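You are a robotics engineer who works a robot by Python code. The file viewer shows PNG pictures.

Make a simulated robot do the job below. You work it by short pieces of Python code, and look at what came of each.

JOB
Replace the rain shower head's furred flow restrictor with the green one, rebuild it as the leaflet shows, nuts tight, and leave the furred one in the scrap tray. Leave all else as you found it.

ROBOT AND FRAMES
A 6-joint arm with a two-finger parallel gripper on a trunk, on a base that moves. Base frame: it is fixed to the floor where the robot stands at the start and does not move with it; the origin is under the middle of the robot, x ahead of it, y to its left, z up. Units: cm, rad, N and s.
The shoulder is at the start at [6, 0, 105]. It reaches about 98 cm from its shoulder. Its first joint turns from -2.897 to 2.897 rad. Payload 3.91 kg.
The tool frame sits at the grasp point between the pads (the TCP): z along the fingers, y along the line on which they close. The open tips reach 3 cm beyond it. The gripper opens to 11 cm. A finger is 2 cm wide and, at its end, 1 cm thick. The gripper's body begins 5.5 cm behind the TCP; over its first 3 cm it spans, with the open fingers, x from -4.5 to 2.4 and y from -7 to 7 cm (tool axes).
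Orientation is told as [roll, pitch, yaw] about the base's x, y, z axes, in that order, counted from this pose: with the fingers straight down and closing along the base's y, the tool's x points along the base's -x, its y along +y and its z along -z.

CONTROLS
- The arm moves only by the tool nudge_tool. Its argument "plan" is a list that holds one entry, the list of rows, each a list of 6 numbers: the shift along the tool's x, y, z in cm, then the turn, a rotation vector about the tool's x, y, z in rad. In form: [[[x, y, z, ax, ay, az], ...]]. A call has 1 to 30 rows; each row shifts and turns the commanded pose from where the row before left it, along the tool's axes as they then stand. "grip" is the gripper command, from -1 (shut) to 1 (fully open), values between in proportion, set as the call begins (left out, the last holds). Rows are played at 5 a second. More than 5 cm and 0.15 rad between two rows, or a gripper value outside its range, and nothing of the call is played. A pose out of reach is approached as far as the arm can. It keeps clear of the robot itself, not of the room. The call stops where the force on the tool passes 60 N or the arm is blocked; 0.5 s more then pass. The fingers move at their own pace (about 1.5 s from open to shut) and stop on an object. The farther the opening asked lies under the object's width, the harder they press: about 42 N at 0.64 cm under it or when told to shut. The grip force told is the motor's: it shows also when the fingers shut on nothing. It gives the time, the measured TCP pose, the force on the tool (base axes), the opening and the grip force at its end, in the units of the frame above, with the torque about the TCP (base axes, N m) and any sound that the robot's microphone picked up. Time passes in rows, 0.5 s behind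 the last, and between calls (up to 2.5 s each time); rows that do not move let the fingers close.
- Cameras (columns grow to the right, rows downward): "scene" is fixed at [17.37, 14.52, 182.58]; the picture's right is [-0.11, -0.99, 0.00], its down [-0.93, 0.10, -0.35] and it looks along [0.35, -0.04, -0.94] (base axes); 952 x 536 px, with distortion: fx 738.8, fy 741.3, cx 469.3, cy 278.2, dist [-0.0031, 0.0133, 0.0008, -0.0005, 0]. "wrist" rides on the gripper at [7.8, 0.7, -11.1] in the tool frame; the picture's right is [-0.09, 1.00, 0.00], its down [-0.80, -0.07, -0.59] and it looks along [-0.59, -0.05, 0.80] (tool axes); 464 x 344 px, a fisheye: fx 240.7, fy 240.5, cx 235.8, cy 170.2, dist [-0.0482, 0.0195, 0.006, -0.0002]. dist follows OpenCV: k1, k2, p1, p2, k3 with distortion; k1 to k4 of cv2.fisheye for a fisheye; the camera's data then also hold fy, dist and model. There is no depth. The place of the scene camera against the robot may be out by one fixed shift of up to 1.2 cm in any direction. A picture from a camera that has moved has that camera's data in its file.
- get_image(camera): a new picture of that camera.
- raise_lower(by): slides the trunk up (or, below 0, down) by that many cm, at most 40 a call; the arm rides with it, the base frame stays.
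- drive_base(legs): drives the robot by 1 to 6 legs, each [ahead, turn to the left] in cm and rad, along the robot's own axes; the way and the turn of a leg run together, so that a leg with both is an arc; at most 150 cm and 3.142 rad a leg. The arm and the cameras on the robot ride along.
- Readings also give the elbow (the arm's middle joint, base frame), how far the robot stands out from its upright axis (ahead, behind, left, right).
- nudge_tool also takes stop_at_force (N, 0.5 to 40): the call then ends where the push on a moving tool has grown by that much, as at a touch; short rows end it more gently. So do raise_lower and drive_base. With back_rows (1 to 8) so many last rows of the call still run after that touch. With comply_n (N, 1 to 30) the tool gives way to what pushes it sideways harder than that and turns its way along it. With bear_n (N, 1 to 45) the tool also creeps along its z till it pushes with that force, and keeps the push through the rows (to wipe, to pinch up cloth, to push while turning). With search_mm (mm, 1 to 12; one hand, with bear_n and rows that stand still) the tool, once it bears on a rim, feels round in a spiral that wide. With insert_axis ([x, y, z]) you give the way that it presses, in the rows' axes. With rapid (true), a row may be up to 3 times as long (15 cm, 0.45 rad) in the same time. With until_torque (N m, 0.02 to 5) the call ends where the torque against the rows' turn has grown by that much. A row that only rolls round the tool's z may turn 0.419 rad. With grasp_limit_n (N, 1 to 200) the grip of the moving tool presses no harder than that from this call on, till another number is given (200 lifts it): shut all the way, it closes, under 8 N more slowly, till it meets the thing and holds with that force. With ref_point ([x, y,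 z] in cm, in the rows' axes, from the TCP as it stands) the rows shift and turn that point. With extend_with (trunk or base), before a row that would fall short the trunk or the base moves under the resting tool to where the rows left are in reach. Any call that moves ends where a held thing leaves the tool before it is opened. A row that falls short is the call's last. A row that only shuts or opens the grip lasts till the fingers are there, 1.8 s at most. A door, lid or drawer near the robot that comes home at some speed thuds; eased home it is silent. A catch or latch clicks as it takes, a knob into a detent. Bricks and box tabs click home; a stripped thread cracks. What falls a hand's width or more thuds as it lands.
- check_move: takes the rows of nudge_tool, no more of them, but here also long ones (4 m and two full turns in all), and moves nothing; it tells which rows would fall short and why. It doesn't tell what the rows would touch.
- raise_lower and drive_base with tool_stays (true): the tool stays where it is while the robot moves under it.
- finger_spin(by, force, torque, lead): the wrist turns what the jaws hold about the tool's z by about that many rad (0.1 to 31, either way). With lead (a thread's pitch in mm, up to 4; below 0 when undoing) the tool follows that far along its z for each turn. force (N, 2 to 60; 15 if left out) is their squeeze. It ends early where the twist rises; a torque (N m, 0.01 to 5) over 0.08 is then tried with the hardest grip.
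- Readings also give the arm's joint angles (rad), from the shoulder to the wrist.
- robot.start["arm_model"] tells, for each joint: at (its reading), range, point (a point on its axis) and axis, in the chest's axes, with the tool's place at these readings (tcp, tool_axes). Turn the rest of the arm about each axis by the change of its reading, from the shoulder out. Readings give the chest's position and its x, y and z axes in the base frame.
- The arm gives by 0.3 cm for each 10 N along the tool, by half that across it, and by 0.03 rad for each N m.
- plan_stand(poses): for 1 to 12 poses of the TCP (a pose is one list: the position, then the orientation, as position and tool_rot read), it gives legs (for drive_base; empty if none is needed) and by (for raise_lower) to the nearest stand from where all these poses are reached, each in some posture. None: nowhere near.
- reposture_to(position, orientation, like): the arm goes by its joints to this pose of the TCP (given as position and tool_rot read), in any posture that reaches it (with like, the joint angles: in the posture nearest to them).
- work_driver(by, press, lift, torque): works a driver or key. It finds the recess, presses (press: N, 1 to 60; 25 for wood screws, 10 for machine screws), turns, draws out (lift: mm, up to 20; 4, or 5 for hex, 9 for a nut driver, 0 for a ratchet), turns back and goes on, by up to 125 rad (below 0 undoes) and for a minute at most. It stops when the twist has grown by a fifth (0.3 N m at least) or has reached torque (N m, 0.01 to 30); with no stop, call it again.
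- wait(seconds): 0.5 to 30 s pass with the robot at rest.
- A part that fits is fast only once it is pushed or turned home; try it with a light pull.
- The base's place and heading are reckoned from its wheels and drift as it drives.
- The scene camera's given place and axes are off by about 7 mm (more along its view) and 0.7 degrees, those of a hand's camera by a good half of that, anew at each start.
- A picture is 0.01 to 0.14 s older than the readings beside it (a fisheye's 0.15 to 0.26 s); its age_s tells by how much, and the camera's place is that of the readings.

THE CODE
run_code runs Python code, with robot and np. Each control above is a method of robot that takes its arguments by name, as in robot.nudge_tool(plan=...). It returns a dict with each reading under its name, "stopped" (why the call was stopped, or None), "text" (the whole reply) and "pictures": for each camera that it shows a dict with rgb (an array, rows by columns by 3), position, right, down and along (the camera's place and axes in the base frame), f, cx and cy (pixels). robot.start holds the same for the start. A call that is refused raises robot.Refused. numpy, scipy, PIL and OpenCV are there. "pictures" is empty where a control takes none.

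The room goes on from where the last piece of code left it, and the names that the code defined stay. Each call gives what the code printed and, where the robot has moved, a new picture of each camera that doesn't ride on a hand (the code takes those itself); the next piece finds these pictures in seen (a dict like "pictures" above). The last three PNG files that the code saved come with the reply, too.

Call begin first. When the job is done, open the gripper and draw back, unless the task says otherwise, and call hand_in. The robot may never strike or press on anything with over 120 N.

Request:
begin()

```text
The code runs in /workdir/runs/start0.
clock: 0.0
position: [32.86, -34.58, 109.56]
tool_rot: [-0.001, 0.0, -0.001]
wrist_force: [-0.4, 0.0, 0.1]
torque: [0.0, 0.0, -0.02]
width: 10.99
finger_force: 0.0
joint angles: [0.909, 0.143, 0.0, 1.916, 0.0, 1.082, -0.909]
elbow: [12.03, -7.56, 144.17]
trunk travel left (down, up): [-47.5, 13.5]
robot x, y, heading: [0.15, 0.17, -0.002]
stands out: [38.6, 26.0, 26.3, 41.7]
chest position: [-0.01, 0.04, 104.95]
chest axes: [[1.0, 0.0, 0.0], [0.0, 1.0, 0.0], [0.0, 0.0, 1.0]]
at 0 s; pictures: scene
```

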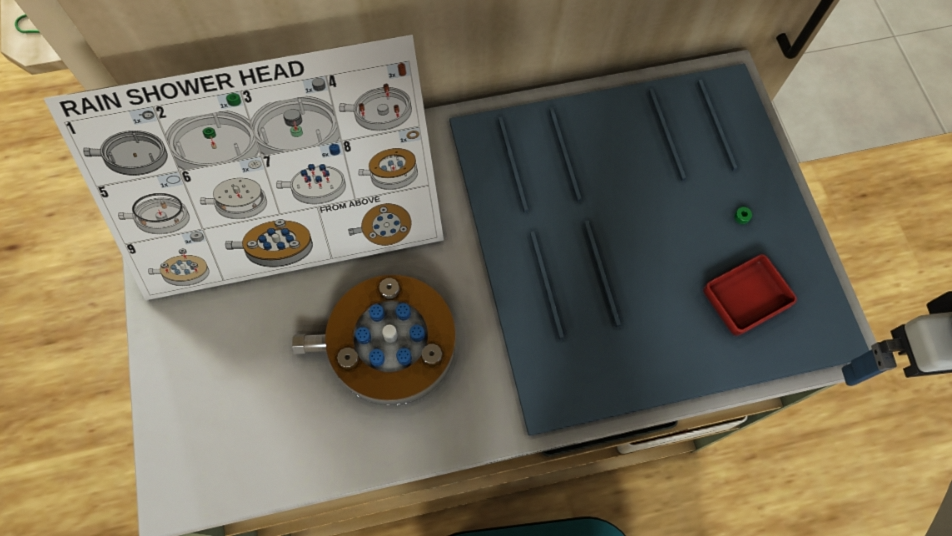

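```python
import cv2, numpy as np
from PIL import Image
print(robot.start.keys())
for k,v in robot.start.items():
    if k not in('pictures','text'): print(k,v)
p=robot.start['pictures']['scene']
print({k:v for k,v in p.items() if k!='rgb'})
im=p['rgb']
def crop(im,x0,y0,x1,y1,s,name):
    c=cv2.resize(im[y0:y1,x0:x1],None,fx=s,fy=s,interpolation=cv2.INTER_CUBIC)
    Image.fromarray(c).save(name)
crop(im,40,25,460,310,3.5,'a.png')
crop(im,280,260,480,420,6,'b.png')
w=robot.get_image(camera='wrist')
print(w['text'])
Image.fromarray(w['pictures']['wrist']['rgb']).save('c.png')
```

```text
dict_keys(['stopped', 'text', 'clock', 'position', 'tool_rot', 'wrist_force', 'torque', 'width', 'finger_force', 'joint angles', 'elbow', 'trunk travel left (down, up)', 'robot x, y, heading', 'stands out', 'chest position', 'chest axes', 'pictures', 'arm_model'])
stopped None
clock 0.0
position [32.86, -34.58, 109.56]
tool_rot [-0.001, 0.0, -0.001]
wrist_force [-0.4, 0.0, 0.1]
torque [0.0, 0.0, -0.02]
width 10.99
finger_force 0.0
joint angles [0.909, 0.143, 0.0, 1.916, 0.0, 1.082, -0.909]
elbow [12.03, -7.56, 144.17]
trunk travel left (down, up) [-47.5, 13.5]
robot x, y, heading [0.15, 0.17, -0.002]
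stands out [38.6, 26.0, 26.3, 41.7]
chest position [-0.01, 0.04, 104.95]
chest axes [[1.0, 0.0, 0.0], [0.0, 1.0, 0.0], [0.0, 0.0, 1.0]]
arm_model {'at': [0.90949, 0.14364, 0.0, 1.91585, 0.0, 1.0821, -0.90932], 'range': [[-2.86234, 2.86234], [-1.46608, 2.05949], [0.0, 0.0], [0.03491, 2.56563], [-2.86234, 2.86234], [-2.00713, 2.00713], [-3.00197, 3.00197]], 'point': [[6.0, 0.0, -15.98], [6.0, 0.0, 0.02], [7.05, -1.35, 11.89], [11.81, -7.47, 39.06], [19.32, -17.12, 36.84], [32.96, -34.65, 25.03], [32.96, -34.65, 18.03]], 'axis': [[0.0, 0.0, -1.0], [0.7892, 0.6142, 0.0], [0.0, 0.0, 0.0], [0.7892, 0.6142, 0.0], [0.5423, -0.6968, -0.4694], [0.7891, 0.6142, 0.0], [0.0, 0.0, -1.0]], 'slides': [False, False, False, False, False, False, False], 'tcp': [32.96, -34.65, 4.53], 'tool_axes': [[-1.0, 0.0, 0.0], [0.0, 1.0, 0.0], [0.0, 0.0, -1.0]]}
{'position': array([ 17.37,  14.52, 182.58]), 'right': array([-0.1104, -0.9939,  0.    ]), 'down': array([-0.93  ,  0.1033, -0.3527]), 'along': array([ 0.3506, -0.0389, -0.9357]), 'f': 738.8, 'cx': 469.3, 'cy': 278.2, 'fy': 741.3, 'dist': array([-0.0031,  0.0133,  0.0008, -0.0005,  0.    ]), 'model': 'radial', 'age_s': 0.026}
taken
at 0 s; pictures: a.png, b.png, c.png
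```

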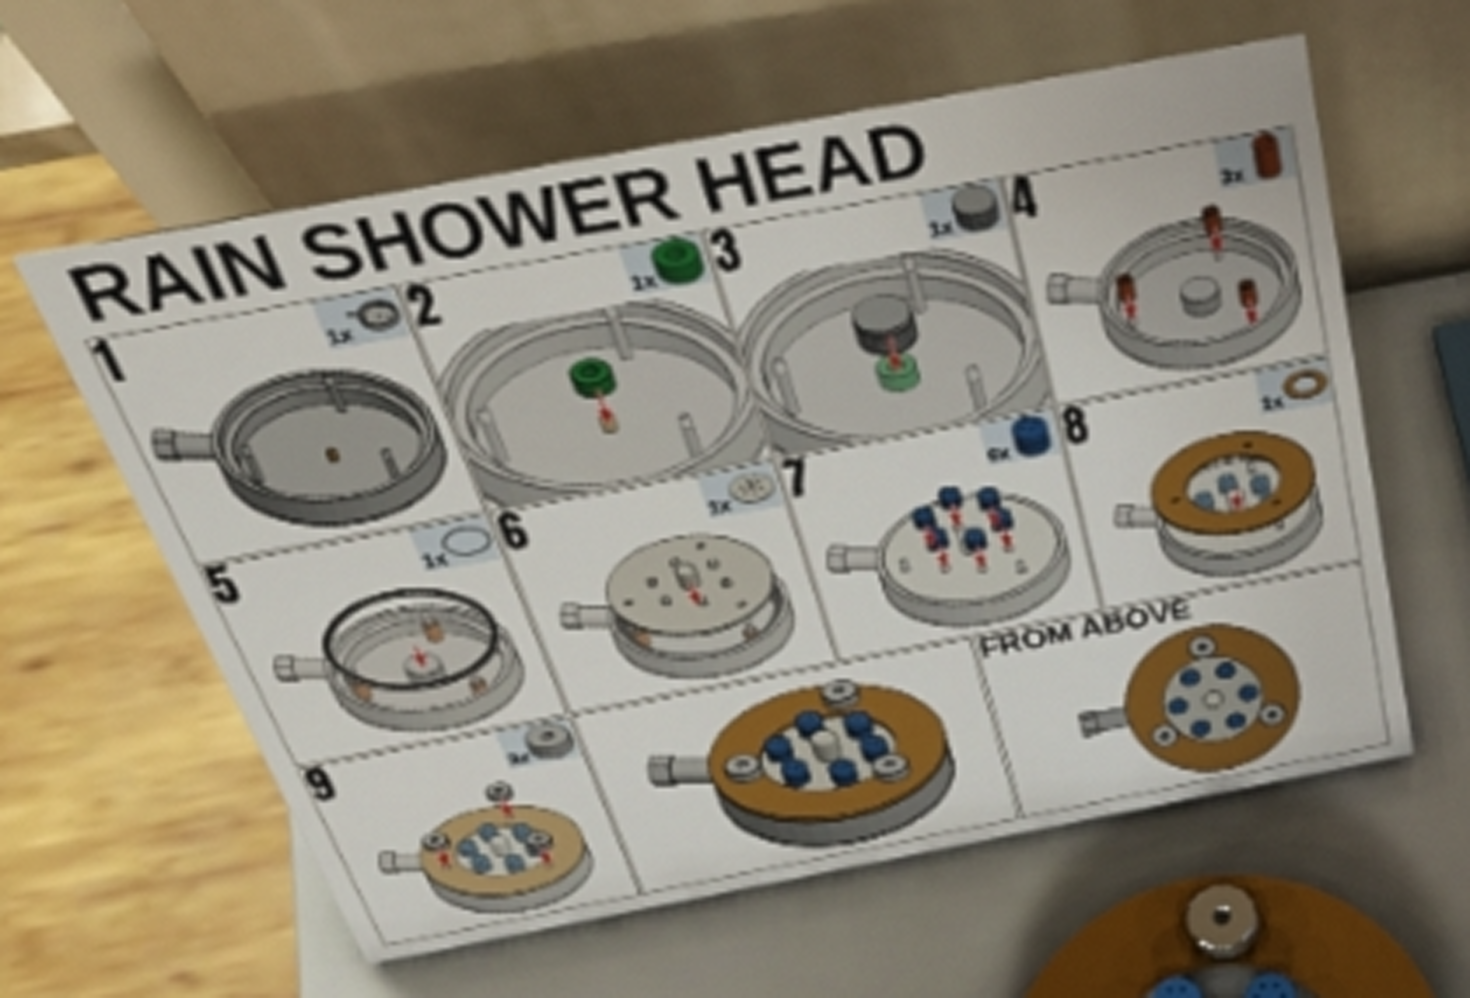

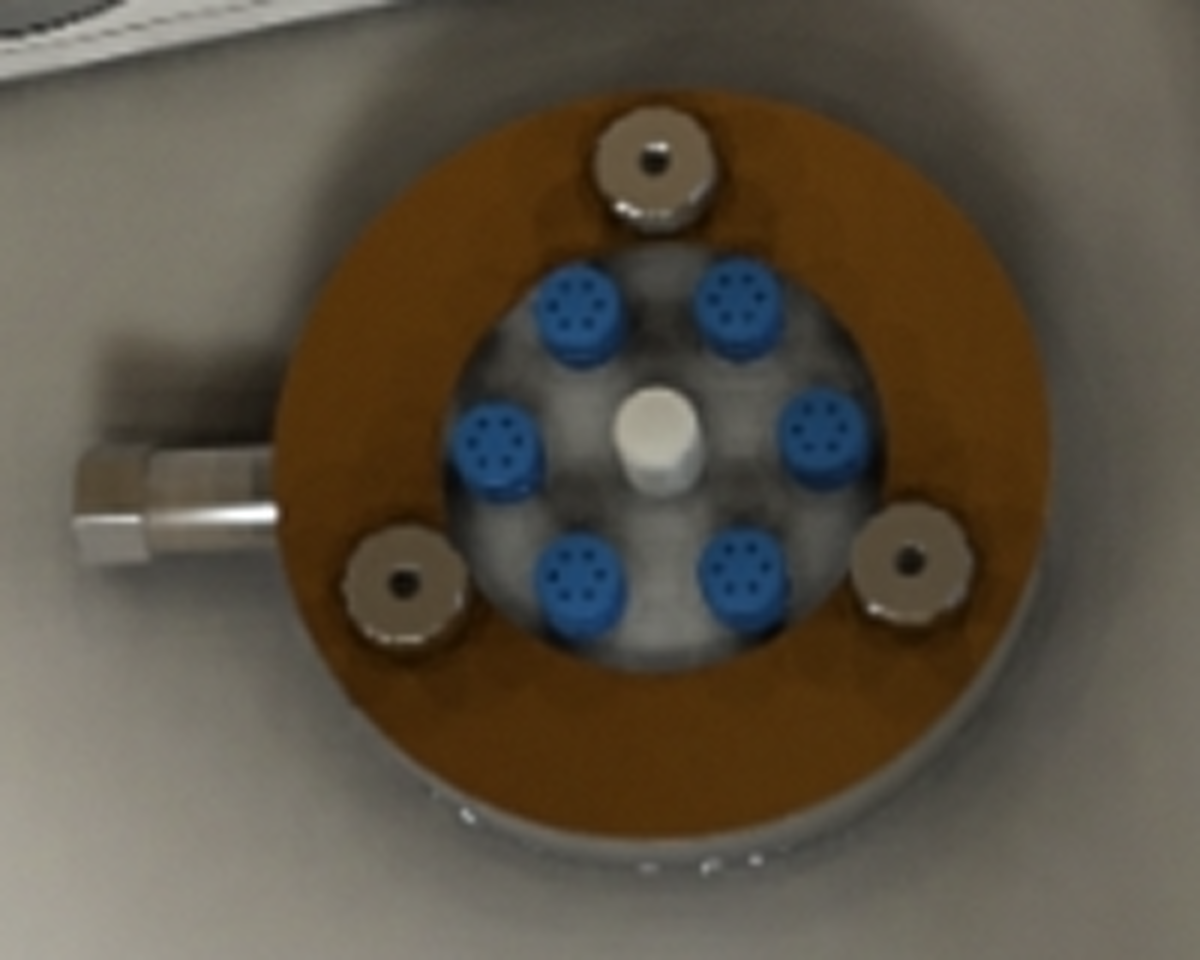

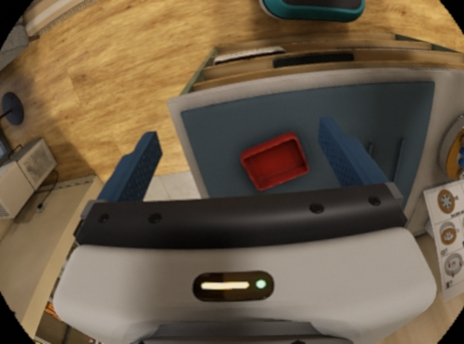

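```python
from scipy.spatial.transform import Rotation as Rot
from scipy.optimize import least_squares
R0=np.diag([-1.,1,-1])
def rpy2R(r): return Rot.from_euler('xyz',r).as_matrix()@R0
def R2rpy(R): return Rot.from_matrix(R@R0.T).as_euler('xyz')
def Kof(p): return np.array([[p['f'],0,p['cx']],[0,p.get('fy',p['f']),p['cy']],[0,0,1.]])
def Rcam(p):
    M=np.array([p['right'],p['down'],p['along']],float).T
    u,s,vt=np.linalg.svd(M); return u@vt
def ray(p,uv):
    uv=np.array(uv,float).reshape(-1,1,2)
    if p['model']=='radial': n=cv2.undistortPoints(uv,Kof(p),np.array(p['dist'],float))
    else: n=cv2.fisheye.undistortPoints(uv,Kof(p),np.array(p['dist'],float)[:4])
    n=n.reshape(-1,2); d=np.c_[n,np.ones(len(n))]@Rcam(p).T
    return d/np.linalg.norm(d,axis=1,keepdims=True)
def proj(p,X):
    X=np.array(X,float).reshape(-1,3); c=(X-p['position'])@Rcam(p)
    if p['model']=='radial': u,_=cv2.projectPoints(c.reshape(-1,1,3),np.zeros(3),np.zeros(3),Kof(p),np.array(p['dist'],float)); return u.reshape(-1,2)
    r=np.hypot(c[:,0],c[:,1]); th=np.arctan2(r,c[:,2]); k=p['dist']
    td=th*(1+k[0]*th**2+k[1]*th**4+k[2]*th**6+k[3]*th**8); s=td/np.maximum(r,1e-9)
    return np.c_[p['cx']+p['f']*s*c[:,0],p['cy']+p['fy']*s*c[:,1]]
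def onz(p,uv,z):
    d=ray(p,uv); t=(z-p['position'][2])/d[:,2]; return p['position']+d*t[:,None]
def tri(obs):
    A=np.zeros((3,3));b=np.zeros(3)
    for p,uv in obs:
        d=ray(p,uv)[0]; M=np.eye(3)-np.outer(d,d); A+=M;b+=M@p['position']
    X=np.linalg.solve(A,b)
    return X,[np.round(proj(p,X)[0]-np.array(uv),1) for p,uv in obs]
S0=robot.start['pictures']['scene']; W0=w['pictures']['wrist']
print({k:v for k,v in W0.items() if k!='rgb'})
print(tri([(S0,(751,295)),(W0,(275,161))]))
print(tri([(S0,(529,435)),(W0,(435,82))]))
crop(S0['rgb'],440,40,880,450,3,'a.png')
crop(W0['rgb'],0,0,464,344,3,'b.png')
```

```text
{'position': array([ 25.1 , -33.91, 120.74]), 'right': array([8.840e-02, 9.961e-01, 4.000e-04]), 'down': array([ 0.8005, -0.0713,  0.5951]), 'along': array([ 0.5928, -0.0522, -0.8037]), 'f': 240.7, 'cx': 235.8, 'cy': 170.2, 'fy': 240.5, 'dist': array([-0.0482,  0.0195,  0.006 , -0.0002]), 'model': 'fisheye', 'age_s': 0.213}
(array([ 47.6840543 , -28.64231575,  86.53482197]), [array([ 4.1, -7.8]), array([ 3.1, -6.3])])
(array([32.6404935 ,  4.93023785, 84.24400871]), [array([-0.4, -8.9]), array([ 0.7, -5.5])])
at 0 s; pictures: a.png, b.png
```

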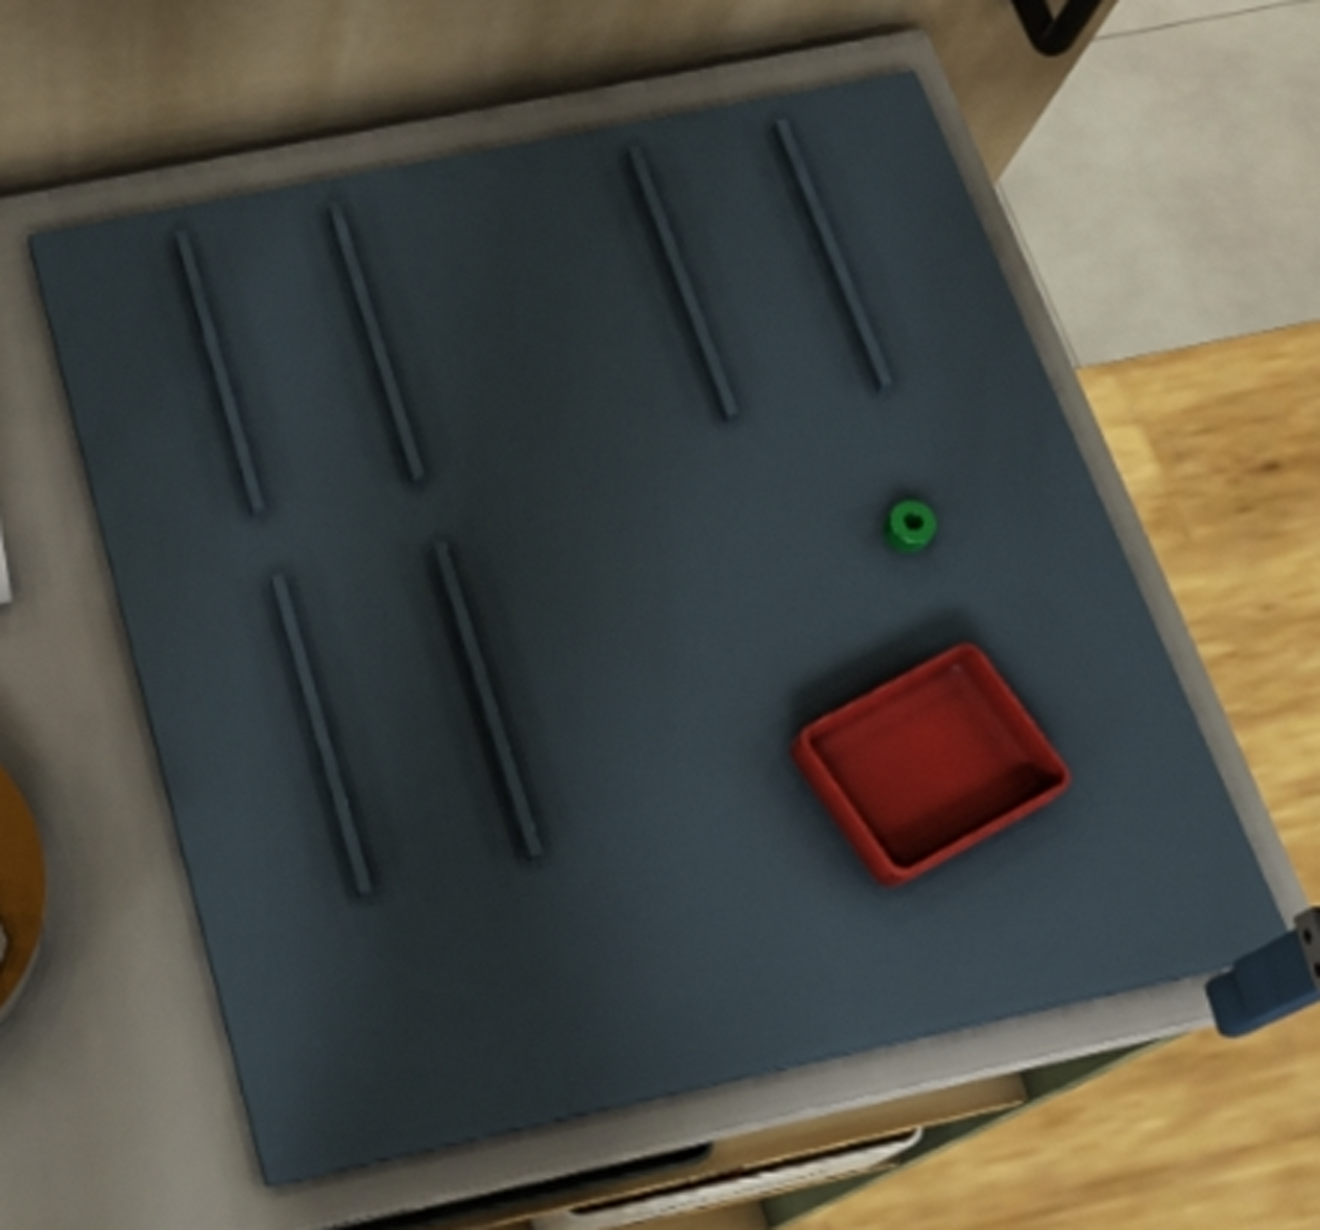

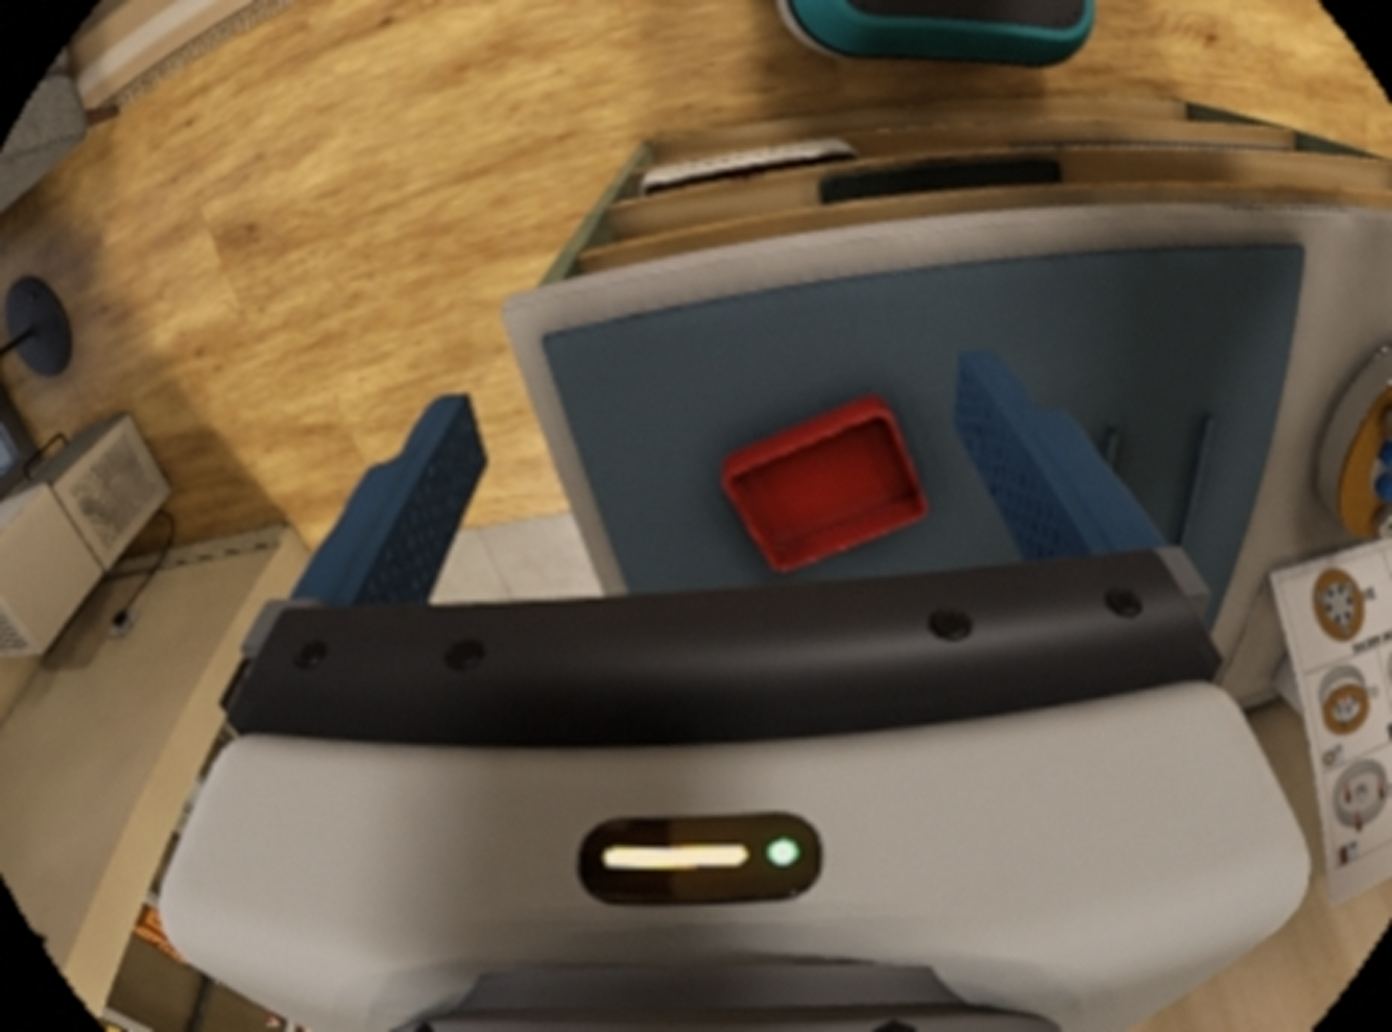

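```python
for n,uv,z in [('head',(390,335),89),('leafBL',(148,300),85),('leafBR',(443,240),85),('green',(744,213),86),('tray',(751,295),87),('matNL',(529,435),85),('matFL',(450,118),85),('matFR',(745,63),85),
  ('r1a',(502,119),85.5),('r1b',(526,210),85.5),('r2a',(552,109),85.5),('r2b',(580,200),85.5),('r3a',(651,89),85.5),('r3b',(684,179),85.5),('r4a',(700,81),85.5),('r4b',(735,169),85.5),('r5a',(533,232),85.5),('r5b',(562,337),85.5),('r6a',(587,222),85.5),('r6b',(618,325),85.5)]:
    print(n,onz(S0,uv,z).round(1))
for z in (95,100,105): print(z,onz(S0,[(46,98),(412,36)],z).round(1))
last=robot.start
LOG=[]
def upd(r):
    global last
    last=r; LOG.append({k:r.get(k) for k in ('clock','position','tool_rot','wrist_force','torque','width','stopped')}); return r
def pos(): return np.array(last['position'],float)
def Rt(): return rpy2R(last['tool_rot'])
def show(r=None):
    r=r or last
    print('pos',r['position'],'rot',r['tool_rot'],'F',r['wrist_force'],'T',r['torque'],'w',r['width'],'ff',r['finger_force'],'stop',r['stopped'],'t',r['clock'])
def rows_to(P,R,P0=None,Rs=None,step=3.0,astep=0.12):
    P0=pos() if P0 is None else P0; Rs=Rt() if Rs is None else Rs
    P=np.array(P,float); rv=Rot.from_matrix(Rs.T@R).as_rotvec()
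    n=int(max(1,np.ceil(np.linalg.norm(P-P0)/step),np.ceil(np.linalg.norm(rv)/astep)))
    rows=[];Rc=Rs.copy()
    for i in range(n):
        rows.append([float(x) for x in list(Rc.T@((P-P0)/n))+list(rv/n)]); Rc=Rc@Rot.from_rotvec(rv/n).as_matrix()
    return rows
def goto(P,rpy=None,step=3.0,astep=0.12,hold=1,**kw):
    R=Rt() if rpy is None else (rpy if np.ndim(rpy)==2 else rpy2R(rpy))
    rows=rows_to(P,R,step=step,astep=astep)+[[0.]*6]*hold
    while rows:
        r=upd(robot.nudge_tool(plan=[rows[:30]],**kw)); rows=rows[30:]
        if r['stopped']: print('STOP',r['stopped']); break
    return r
def wpic():
    r=robot.get_image(camera='wrist'); p=r['pictures']['wrist']; p['tcp']=pos(); p['R']=Rt(); p['width']=last['width']; return p
def spic(): return robot.get_image(camera='scene')['pictures']['scene']
def big(p,name,s=3,box=None):
    im=p['rgb']; 
    if box: im=im[box[1]:box[3],box[0]:box[2]]
    Image.fromarray(cv2.resize(im,None,fx=s,fy=s,interpolation=cv2.INTER_CUBIC)).save(name)
r=goto([40,-10,110],[0,0,0]); show(); print(r['text'])
W1=wpic(); big(W1,'a.png')
```

```text
head [[45.7 21.9 89. ]]
leafBL [[55.7 55.4 85. ]]
leafBR [[60.2 13.6 85. ]]
green [[ 59.2 -30.1  86. ]]
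tray [[ 46.5 -27.6  87. ]]
matNL [[31.4  5.1 85. ]]
matFL [[80.3 10.5 85. ]]
matFR [[ 85.3 -37.   85. ]]
r1a [[79.   2.6 85.5]]
r1b [[63.3  1.1 85.5]]
r2a [[79.9 -5.2 85.5]]
r2b [[64.1 -7.  85.5]]
r3a [[ 81.8 -21.1  85.5]]
r3b [[ 65.8 -22.8  85.5]]
r4a [[ 82.4 -29.   85.5]]
r4b [[ 66.6 -30.7  85.5]]
r5a [[59.8  0.6 85.5]]
r5b [[43.9 -1.1 85.5]]
r6a [[60.5 -7.4 85.5]]
r6b [[44.7 -9.  85.5]]
95 [[83.3 66.5 95. ]
 [88.2 15.  95. ]]
100 [[ 79.5  63.6 100. ]
 [ 84.1  15.  100. ]]
105 [[ 75.8  60.6 105. ]
 [ 80.1  14.9 105. ]]
pos [40.12, -10.01, 109.83] rot [-0.003, 0.002, -0.001] F [0.3, 0.1, 0.4] T [-0.02, -0.02, -0.04] w 10.99 ff 0.2 stop None t 2.2
clock: 2.2
position: [40.12, -10.01, 109.83]
tool_rot: [-0.003, 0.002, -0.001]
wrist_force: [0.3, 0.1, 0.4]
torque: [-0.02, -0.02, -0.04]
width: 10.99
finger_force: 0.2
joint angles: [0.284, -0.058, 0.0, 2.138, -0.005, 1.063, -0.281]
elbow: [7.46, -0.36, 145.06]
joints allow a turn about the tool's z of: [3.316, -2.618]
trunk travel left (down, up): [-47.5, 13.5]
robot x, y, heading: [0.15, 0.17, -0.002]
stands out: [45.4, 26.0, 26.3, 26.3]
chest position: [0.01, 0.05, 104.95]
chest axes: [[1.0, 0.0, -0.0002], [0.0, 1.0, -0.0001], [0.0002, 0.0001, 1.0]]
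at 2 s; pictures: scene, a.png
```

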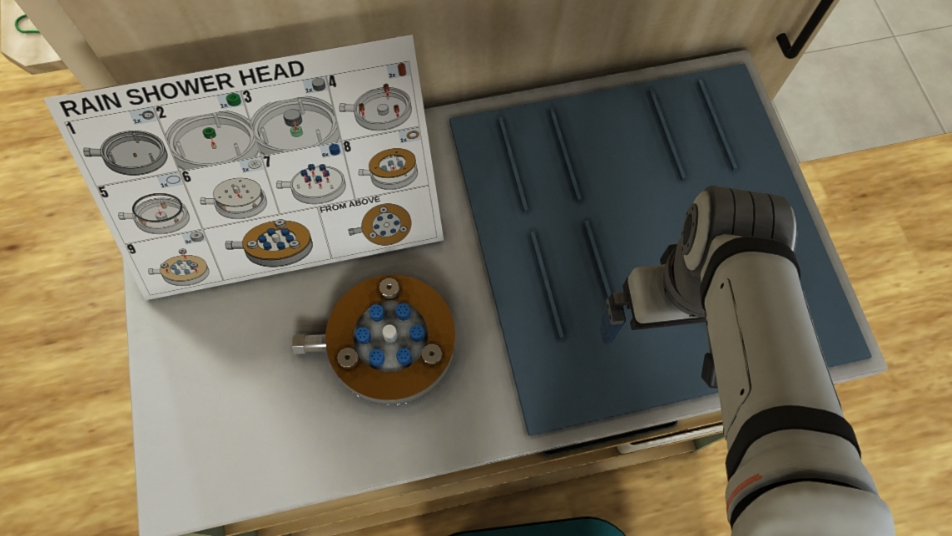

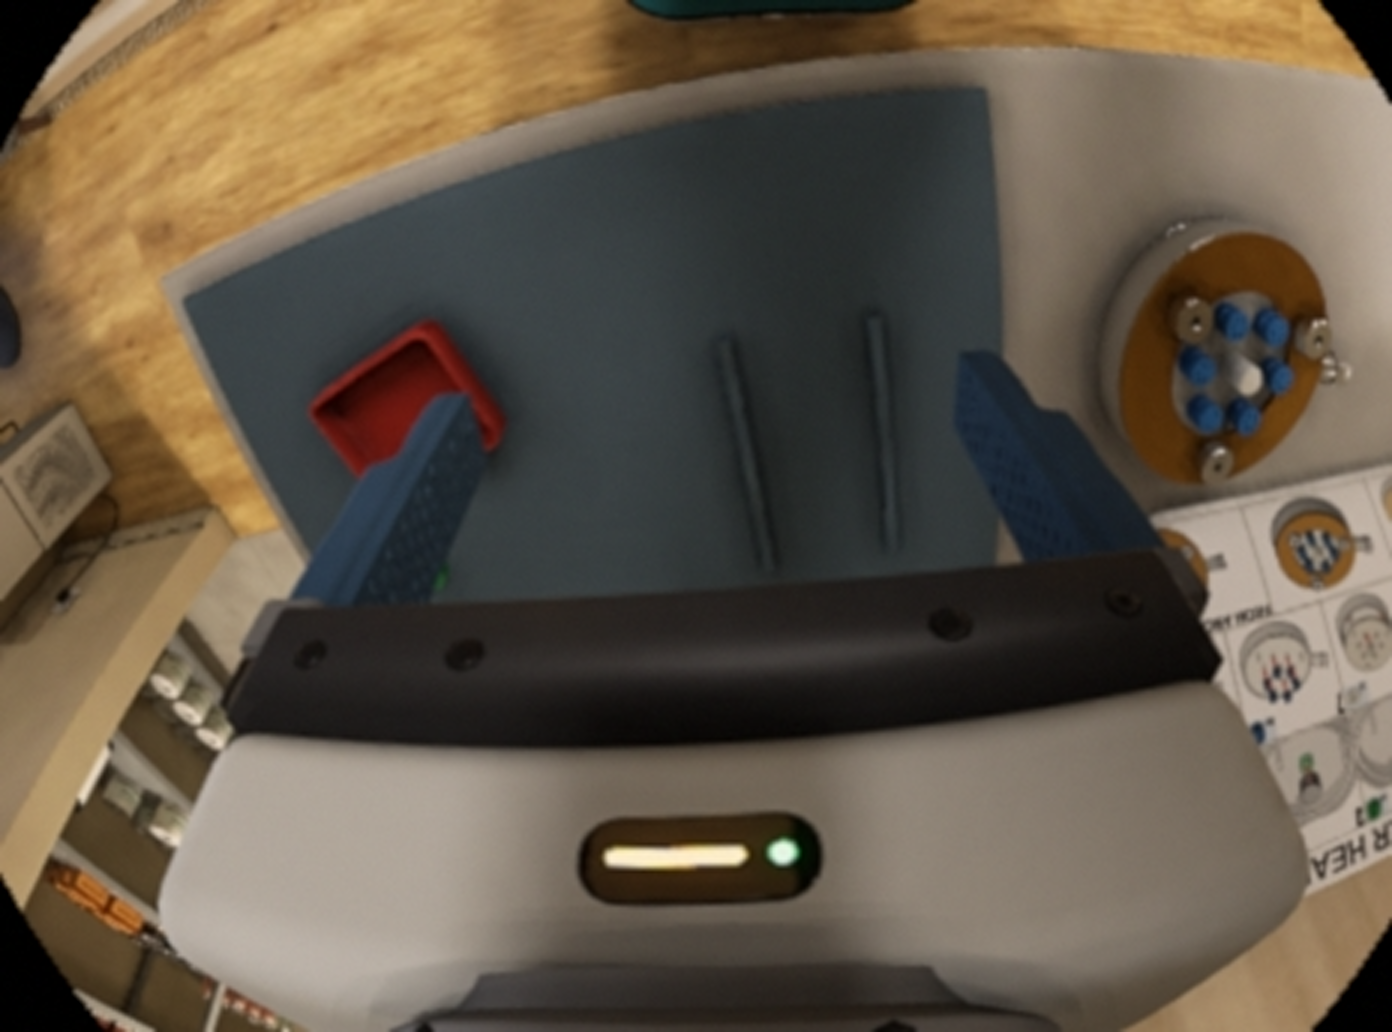

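```python
V=[]
goto([46,22,110],[0,0,0],hold=2); show(); V.append(wpic())
goto([46,22,100],[0,0,0],hold=2); show(); V.append(wpic())
big(V[0],'a.png'); big(V[1],'b.png')
```

```text
pos [45.81, 21.91, 110.22] rot [0.006, 0.0, 0.003] F [-0.7, -0.1, 0.3] T [-0.02, -0.01, -0.01] w 10.99 ff 0.0 stop None t 5.0
pos [46.2, 21.85, 99.89] rot [-0.003, 0.002, 0.002] F [0.4, -0.4, 0.6] T [0.02, -0.02, 0.02] w 10.99 ff 0.0 stop None t 6.5
at 6 s; pictures: scene, a.png, b.png
```

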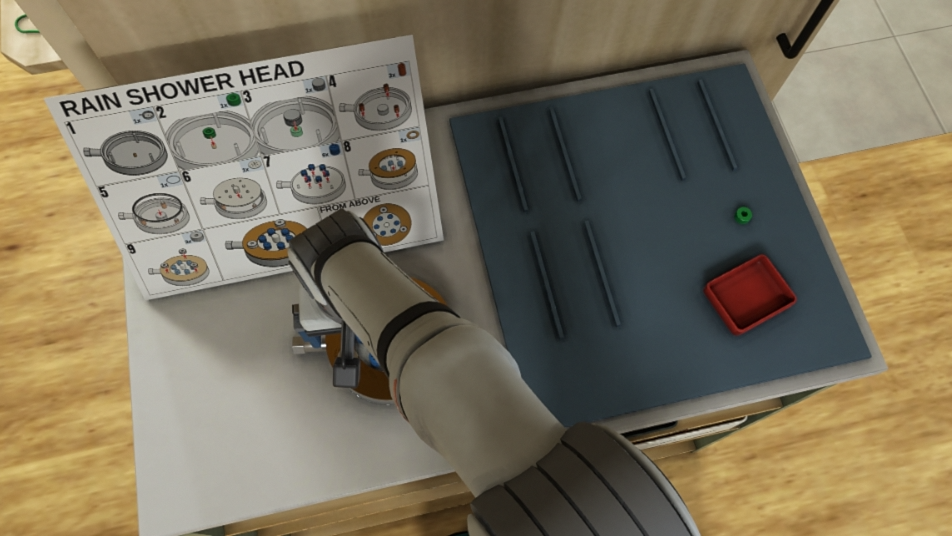

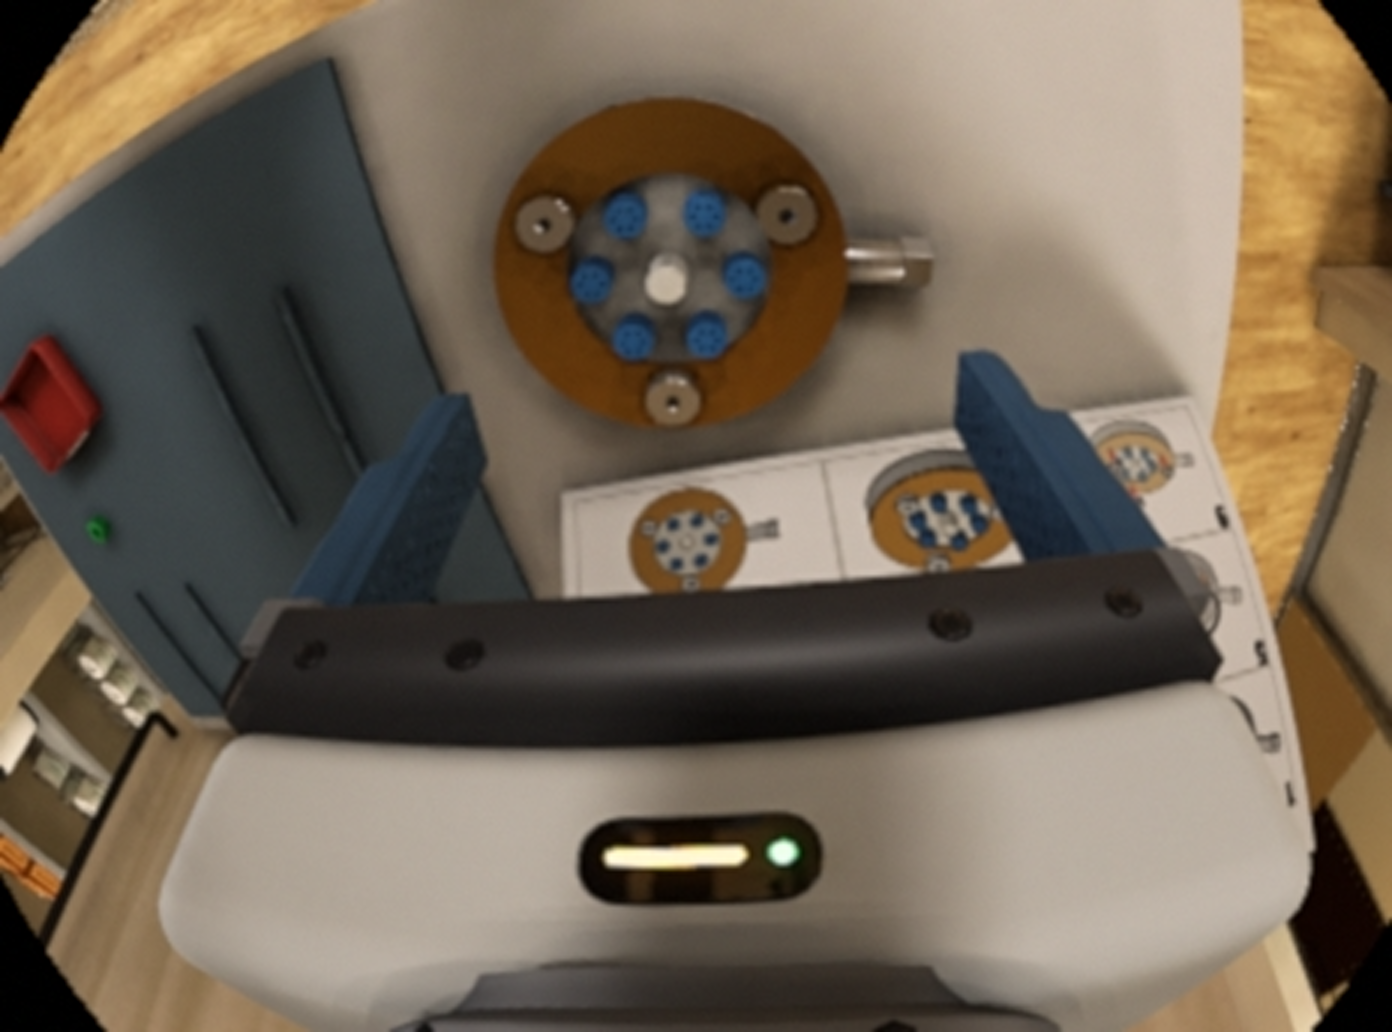

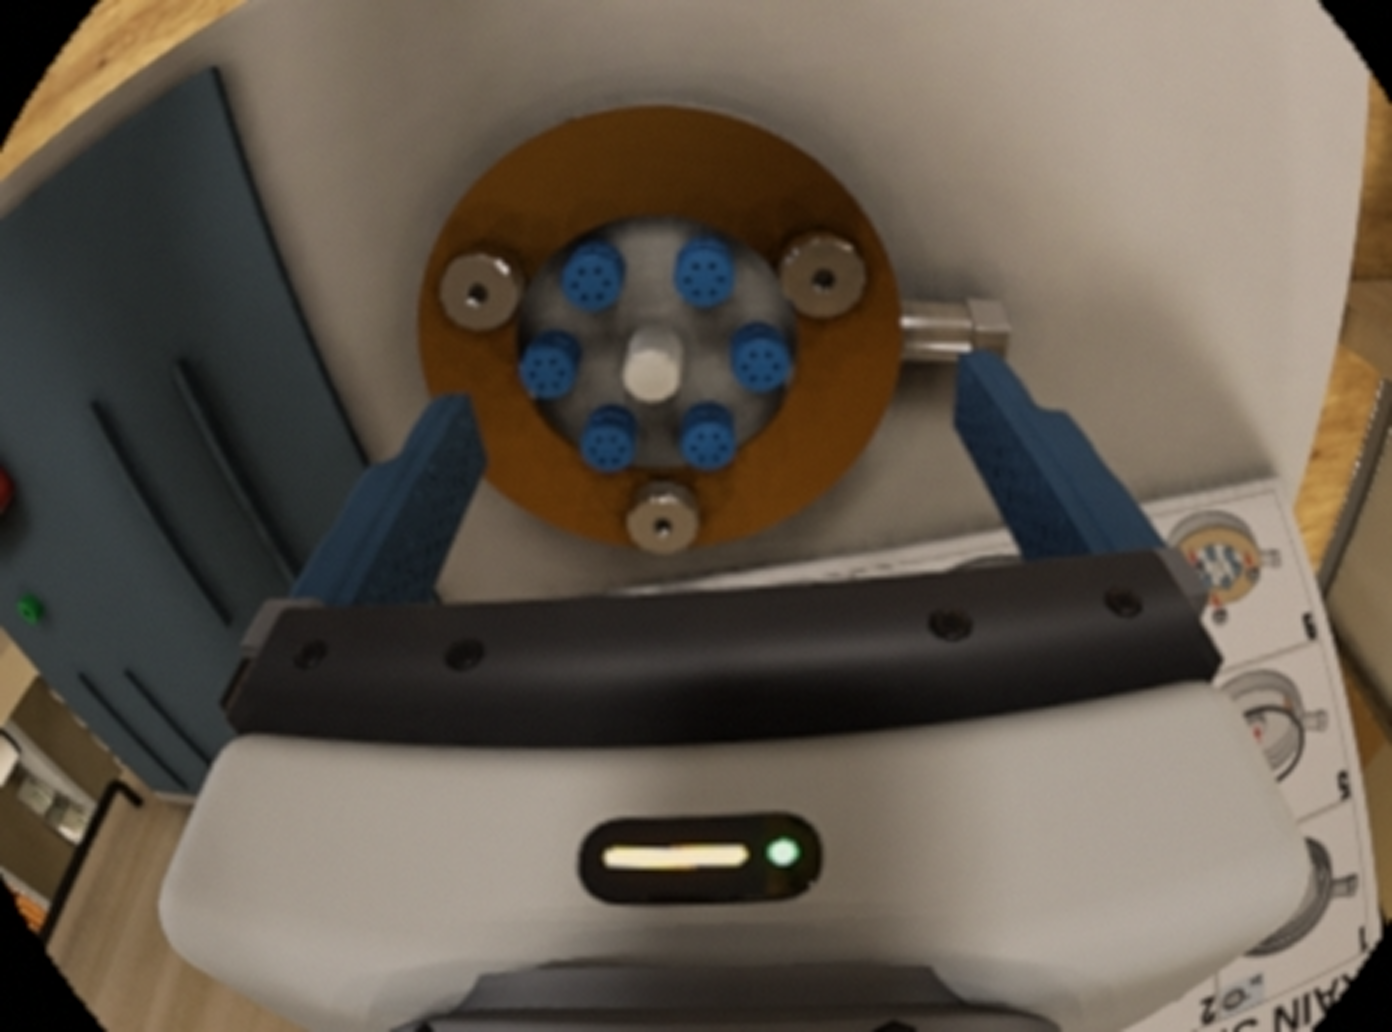

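```python
def settle(P,rpy=None,tol=0.04,n=3,**kw):
    R=Rt() if rpy is None else (rpy if np.ndim(rpy)==2 else rpy2R(rpy))
    for i in range(n):
        e=np.linalg.norm(np.array(P)-pos()); ea=np.linalg.norm(Rot.from_matrix(Rt().T@R).as_rotvec())
        if e<tol and ea<0.004: break
        r=goto(P,R,hold=2,**kw)
        if r['stopped']: break
    return last
for P,y in [([46,22,100],0.8),([46,22,100],1.57),([46,22,101],2.3),([42,22,101],0),([46,22,100],-0.8),([46,22,100],-1.57),([46,22,101],-2.3)]:
    goto(P,[0,0,y],hold=3); show(); V.append(wpic())
def sheet(ps,name,cols=3,s=1.0):
    ims=[cv2.resize(p['rgb'] if isinstance(p,dict) else p,None,fx=s,fy=s,interpolation=cv2.INTER_CUBIC) for p in ps]
    while len(ims)%cols: ims.append(np.zeros_like(ims[0]))
    Image.fromarray(np.vstack([np.hstack(ims[i:i+cols]) for i in range(0,len(ims),cols)])).save(name)
sheet(V,'a.png',3,1.1)
print(last['text'])
```

```text
pos [45.75, 22.16, 100.28] rot [0.001, -0.007, 0.803] F [0.0, 0.3, 0.5] T [0.02, 0.0, 0.02] w 10.99 ff 0.1 stop None t 8.5
pos [46.1, 21.99, 99.9] rot [-0.002, 0.009, 1.566] F [-0.4, 0.2, -0.5] T [-0.04, 0.01, -0.04] w 10.99 ff 0.0 stop None t 10.6
pos [46.06, 21.84, 101.0] rot [-0.006, -0.004, 2.3] F [0.1, -0.9, 0.3] T [-0.03, -0.01, 0.03] w 10.99 ff 0.1 stop None t 12.7
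pos [41.96, 22.25, 100.95] rot [0.0, 0.001, 0.002] F [0.8, -0.5, 0.5] T [0.0, -0.02, -0.01] w 10.99 ff 0.0 stop None t 17.4
pos [45.95, 21.88, 100.06] rot [-0.006, 0.005, -0.804] F [-0.1, -0.4, -0.2] T [0.01, 0.01, -0.01] w 10.99 ff 0.1 stop None t 19.5
pos [46.04, 22.04, 99.84] rot [0.006, -0.001, -1.568] F [-0.3, -0.3, 0.6] T [0.02, 0.0, -0.02] w 10.99 ff 0.1 stop None t 21.6
pos [45.91, 22.07, 101.1] rot [-0.001, -0.006, -2.3] F [-0.1, 0.1, 0.3] T [0.01, -0.03, -0.02] w 10.99 ff 0.1 stop None t 23.7
clock: 23.7
position: [45.91, 22.07, 101.1]
tool_rot: [-0.001, -0.006, -2.3]
wrist_force: [-0.1, 0.1, 0.3]
mean force: [-0.21, 0.07, -0.02]
torque: [0.01, -0.03, -0.02]
width: 10.99
finger_force: 0.1
joint angles: [-0.504, 0.284, 0.0, 1.977, 0.0, 0.885, 2.803]
elbow: [19.28, 7.4, 142.1]
joints allow a turn about the tool's z of: [0.175, -5.76]
trunk travel left (down, up): [-47.5, 13.5]
robot x, y, heading: [0.15, 0.17, -0.002]
stands out: [54.3, 26.0, 29.9, 26.3]
chest position: [0.0, 0.05, 104.95]
chest axes: [[1.0, 0.0, -0.0001], [0.0, 1.0, 0.0], [0.0001, 0.0, 1.0]]
at 24 s; pictures: scene, a.png
```

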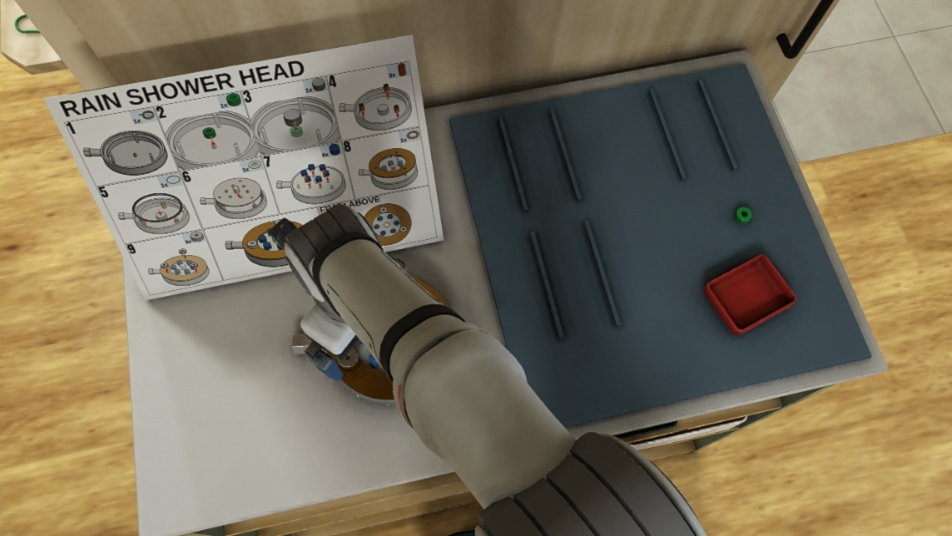

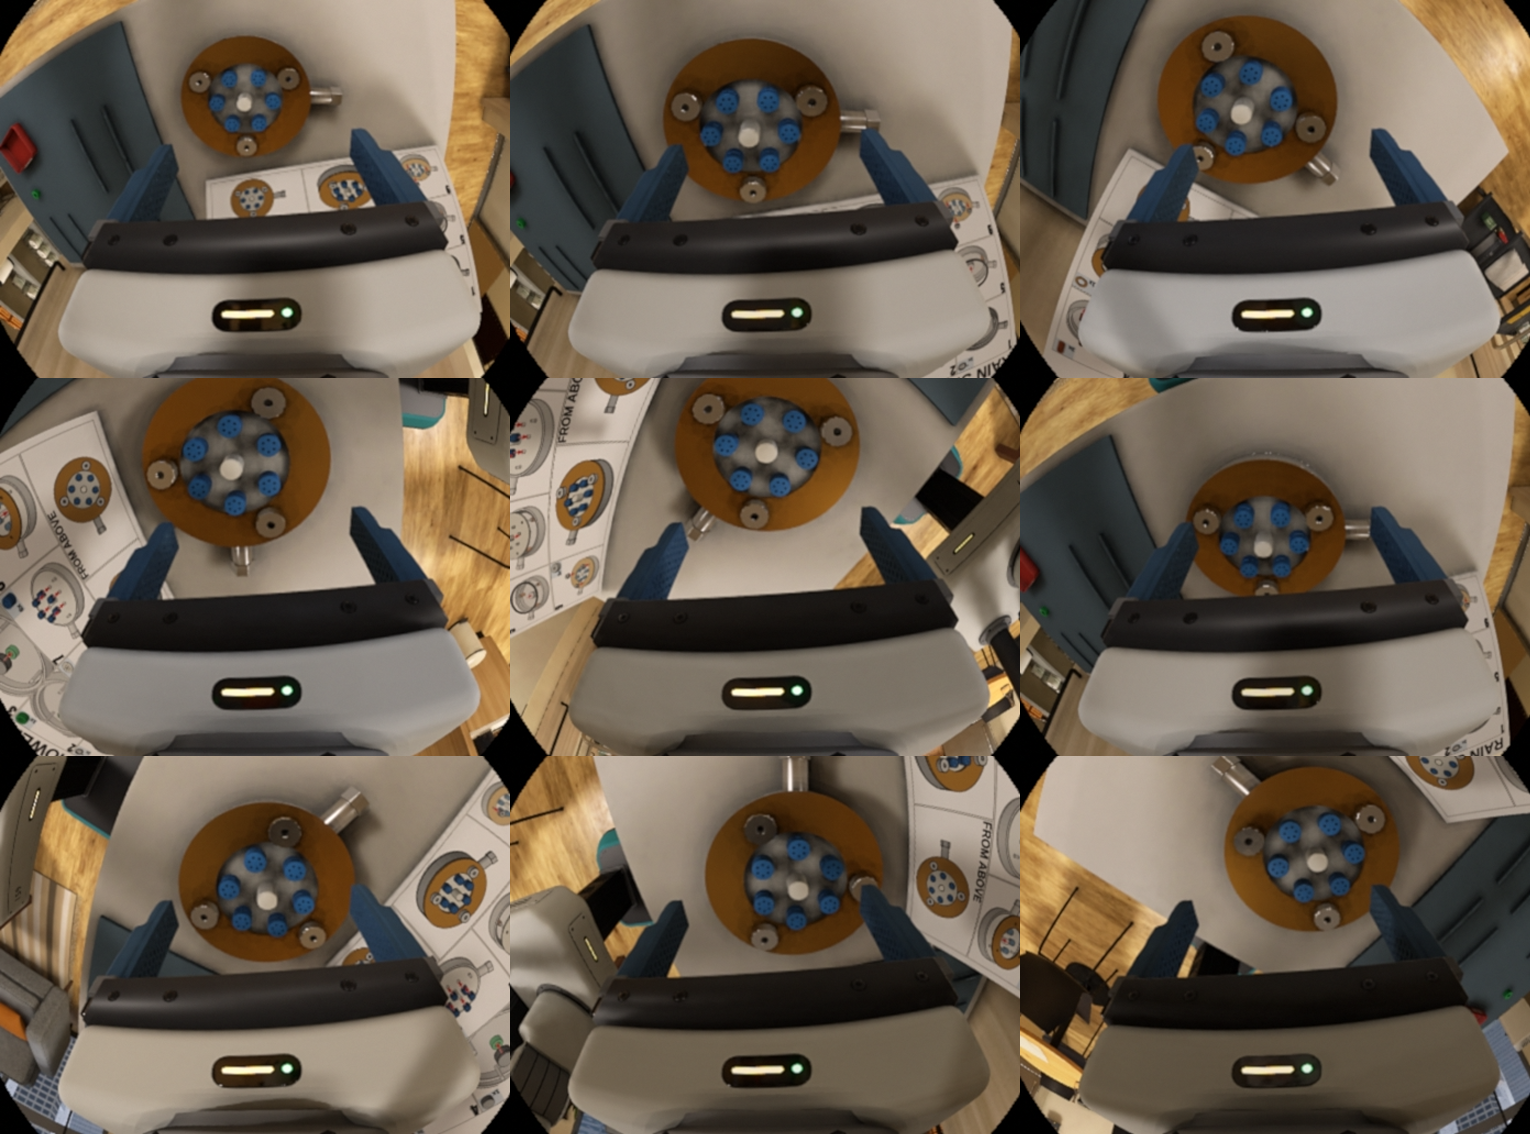

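```python
kn=np.array([(244,103),(749-510,134),(1241-1020,114),(231,468-378),(766-510,452-378),(1264-1020,548-378),(267,900-756),(798-510,890-756),(1316-1020,862-756)])/1.1
X,res=tri([(p,u) for p,u in zip(V,kn)]); print(X,res)
def ortho(p,c,z,half=10,ppc=30):
    n=int(2*half*ppc); g=(np.arange(n)+.5)/ppc-half
    # picture: up=+x, left=+y
    XX,YY=np.meshgrid(c[0]-g,c[1]-g,indexing='ij')
    uv=proj(p,np.c_[XX.ravel(),YY.ravel(),np.full(n*n,z)]).reshape(n,n,2).astype(np.float32)
    return cv2.remap(p['rgb'],uv[...,0],uv[...,1],cv2.INTER_CUBIC)
sheet([ortho(p,X[:2],X[2]-1,9,28) for p in V],'a.png',3)
for p in V[:3]:
    print(p['R'].T@(p['position']-p['tcp']), (p['R'].T@Rcam(p)).round(4).tolist())
```

```text
[48.36228343 19.78136404 89.57432745] [array([-0.4,  1.1]), array([-1.6,  1.5]), array([-0.5, -0.7]), array([-1.6,  1.3]), array([-1.7,  1.4]), array([-0.6, -1.5]), array([-1.6, -0.2]), array([-2.3, -0.5]), array([-0.3, -1.3])]
[  7.8881945    0.68115586 -11.24611552] [[-0.0861, -0.8004, -0.5933], [0.9963, -0.0683, -0.0524], [0.0014, -0.5956, 0.8033]]
[  7.82086879   0.8317413  -11.28692685] [[-0.0868, -0.8007, -0.5927], [0.9962, -0.0697, -0.0518], [0.0002, -0.595, 0.8037]]
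[  7.72661925   0.60818764 -11.11375556] [[-0.0876, -0.8003, -0.5931], [0.9962, -0.0692, -0.0537], [0.002, -0.5955, 0.8033]]
at 24 s; pictures: a.png
```

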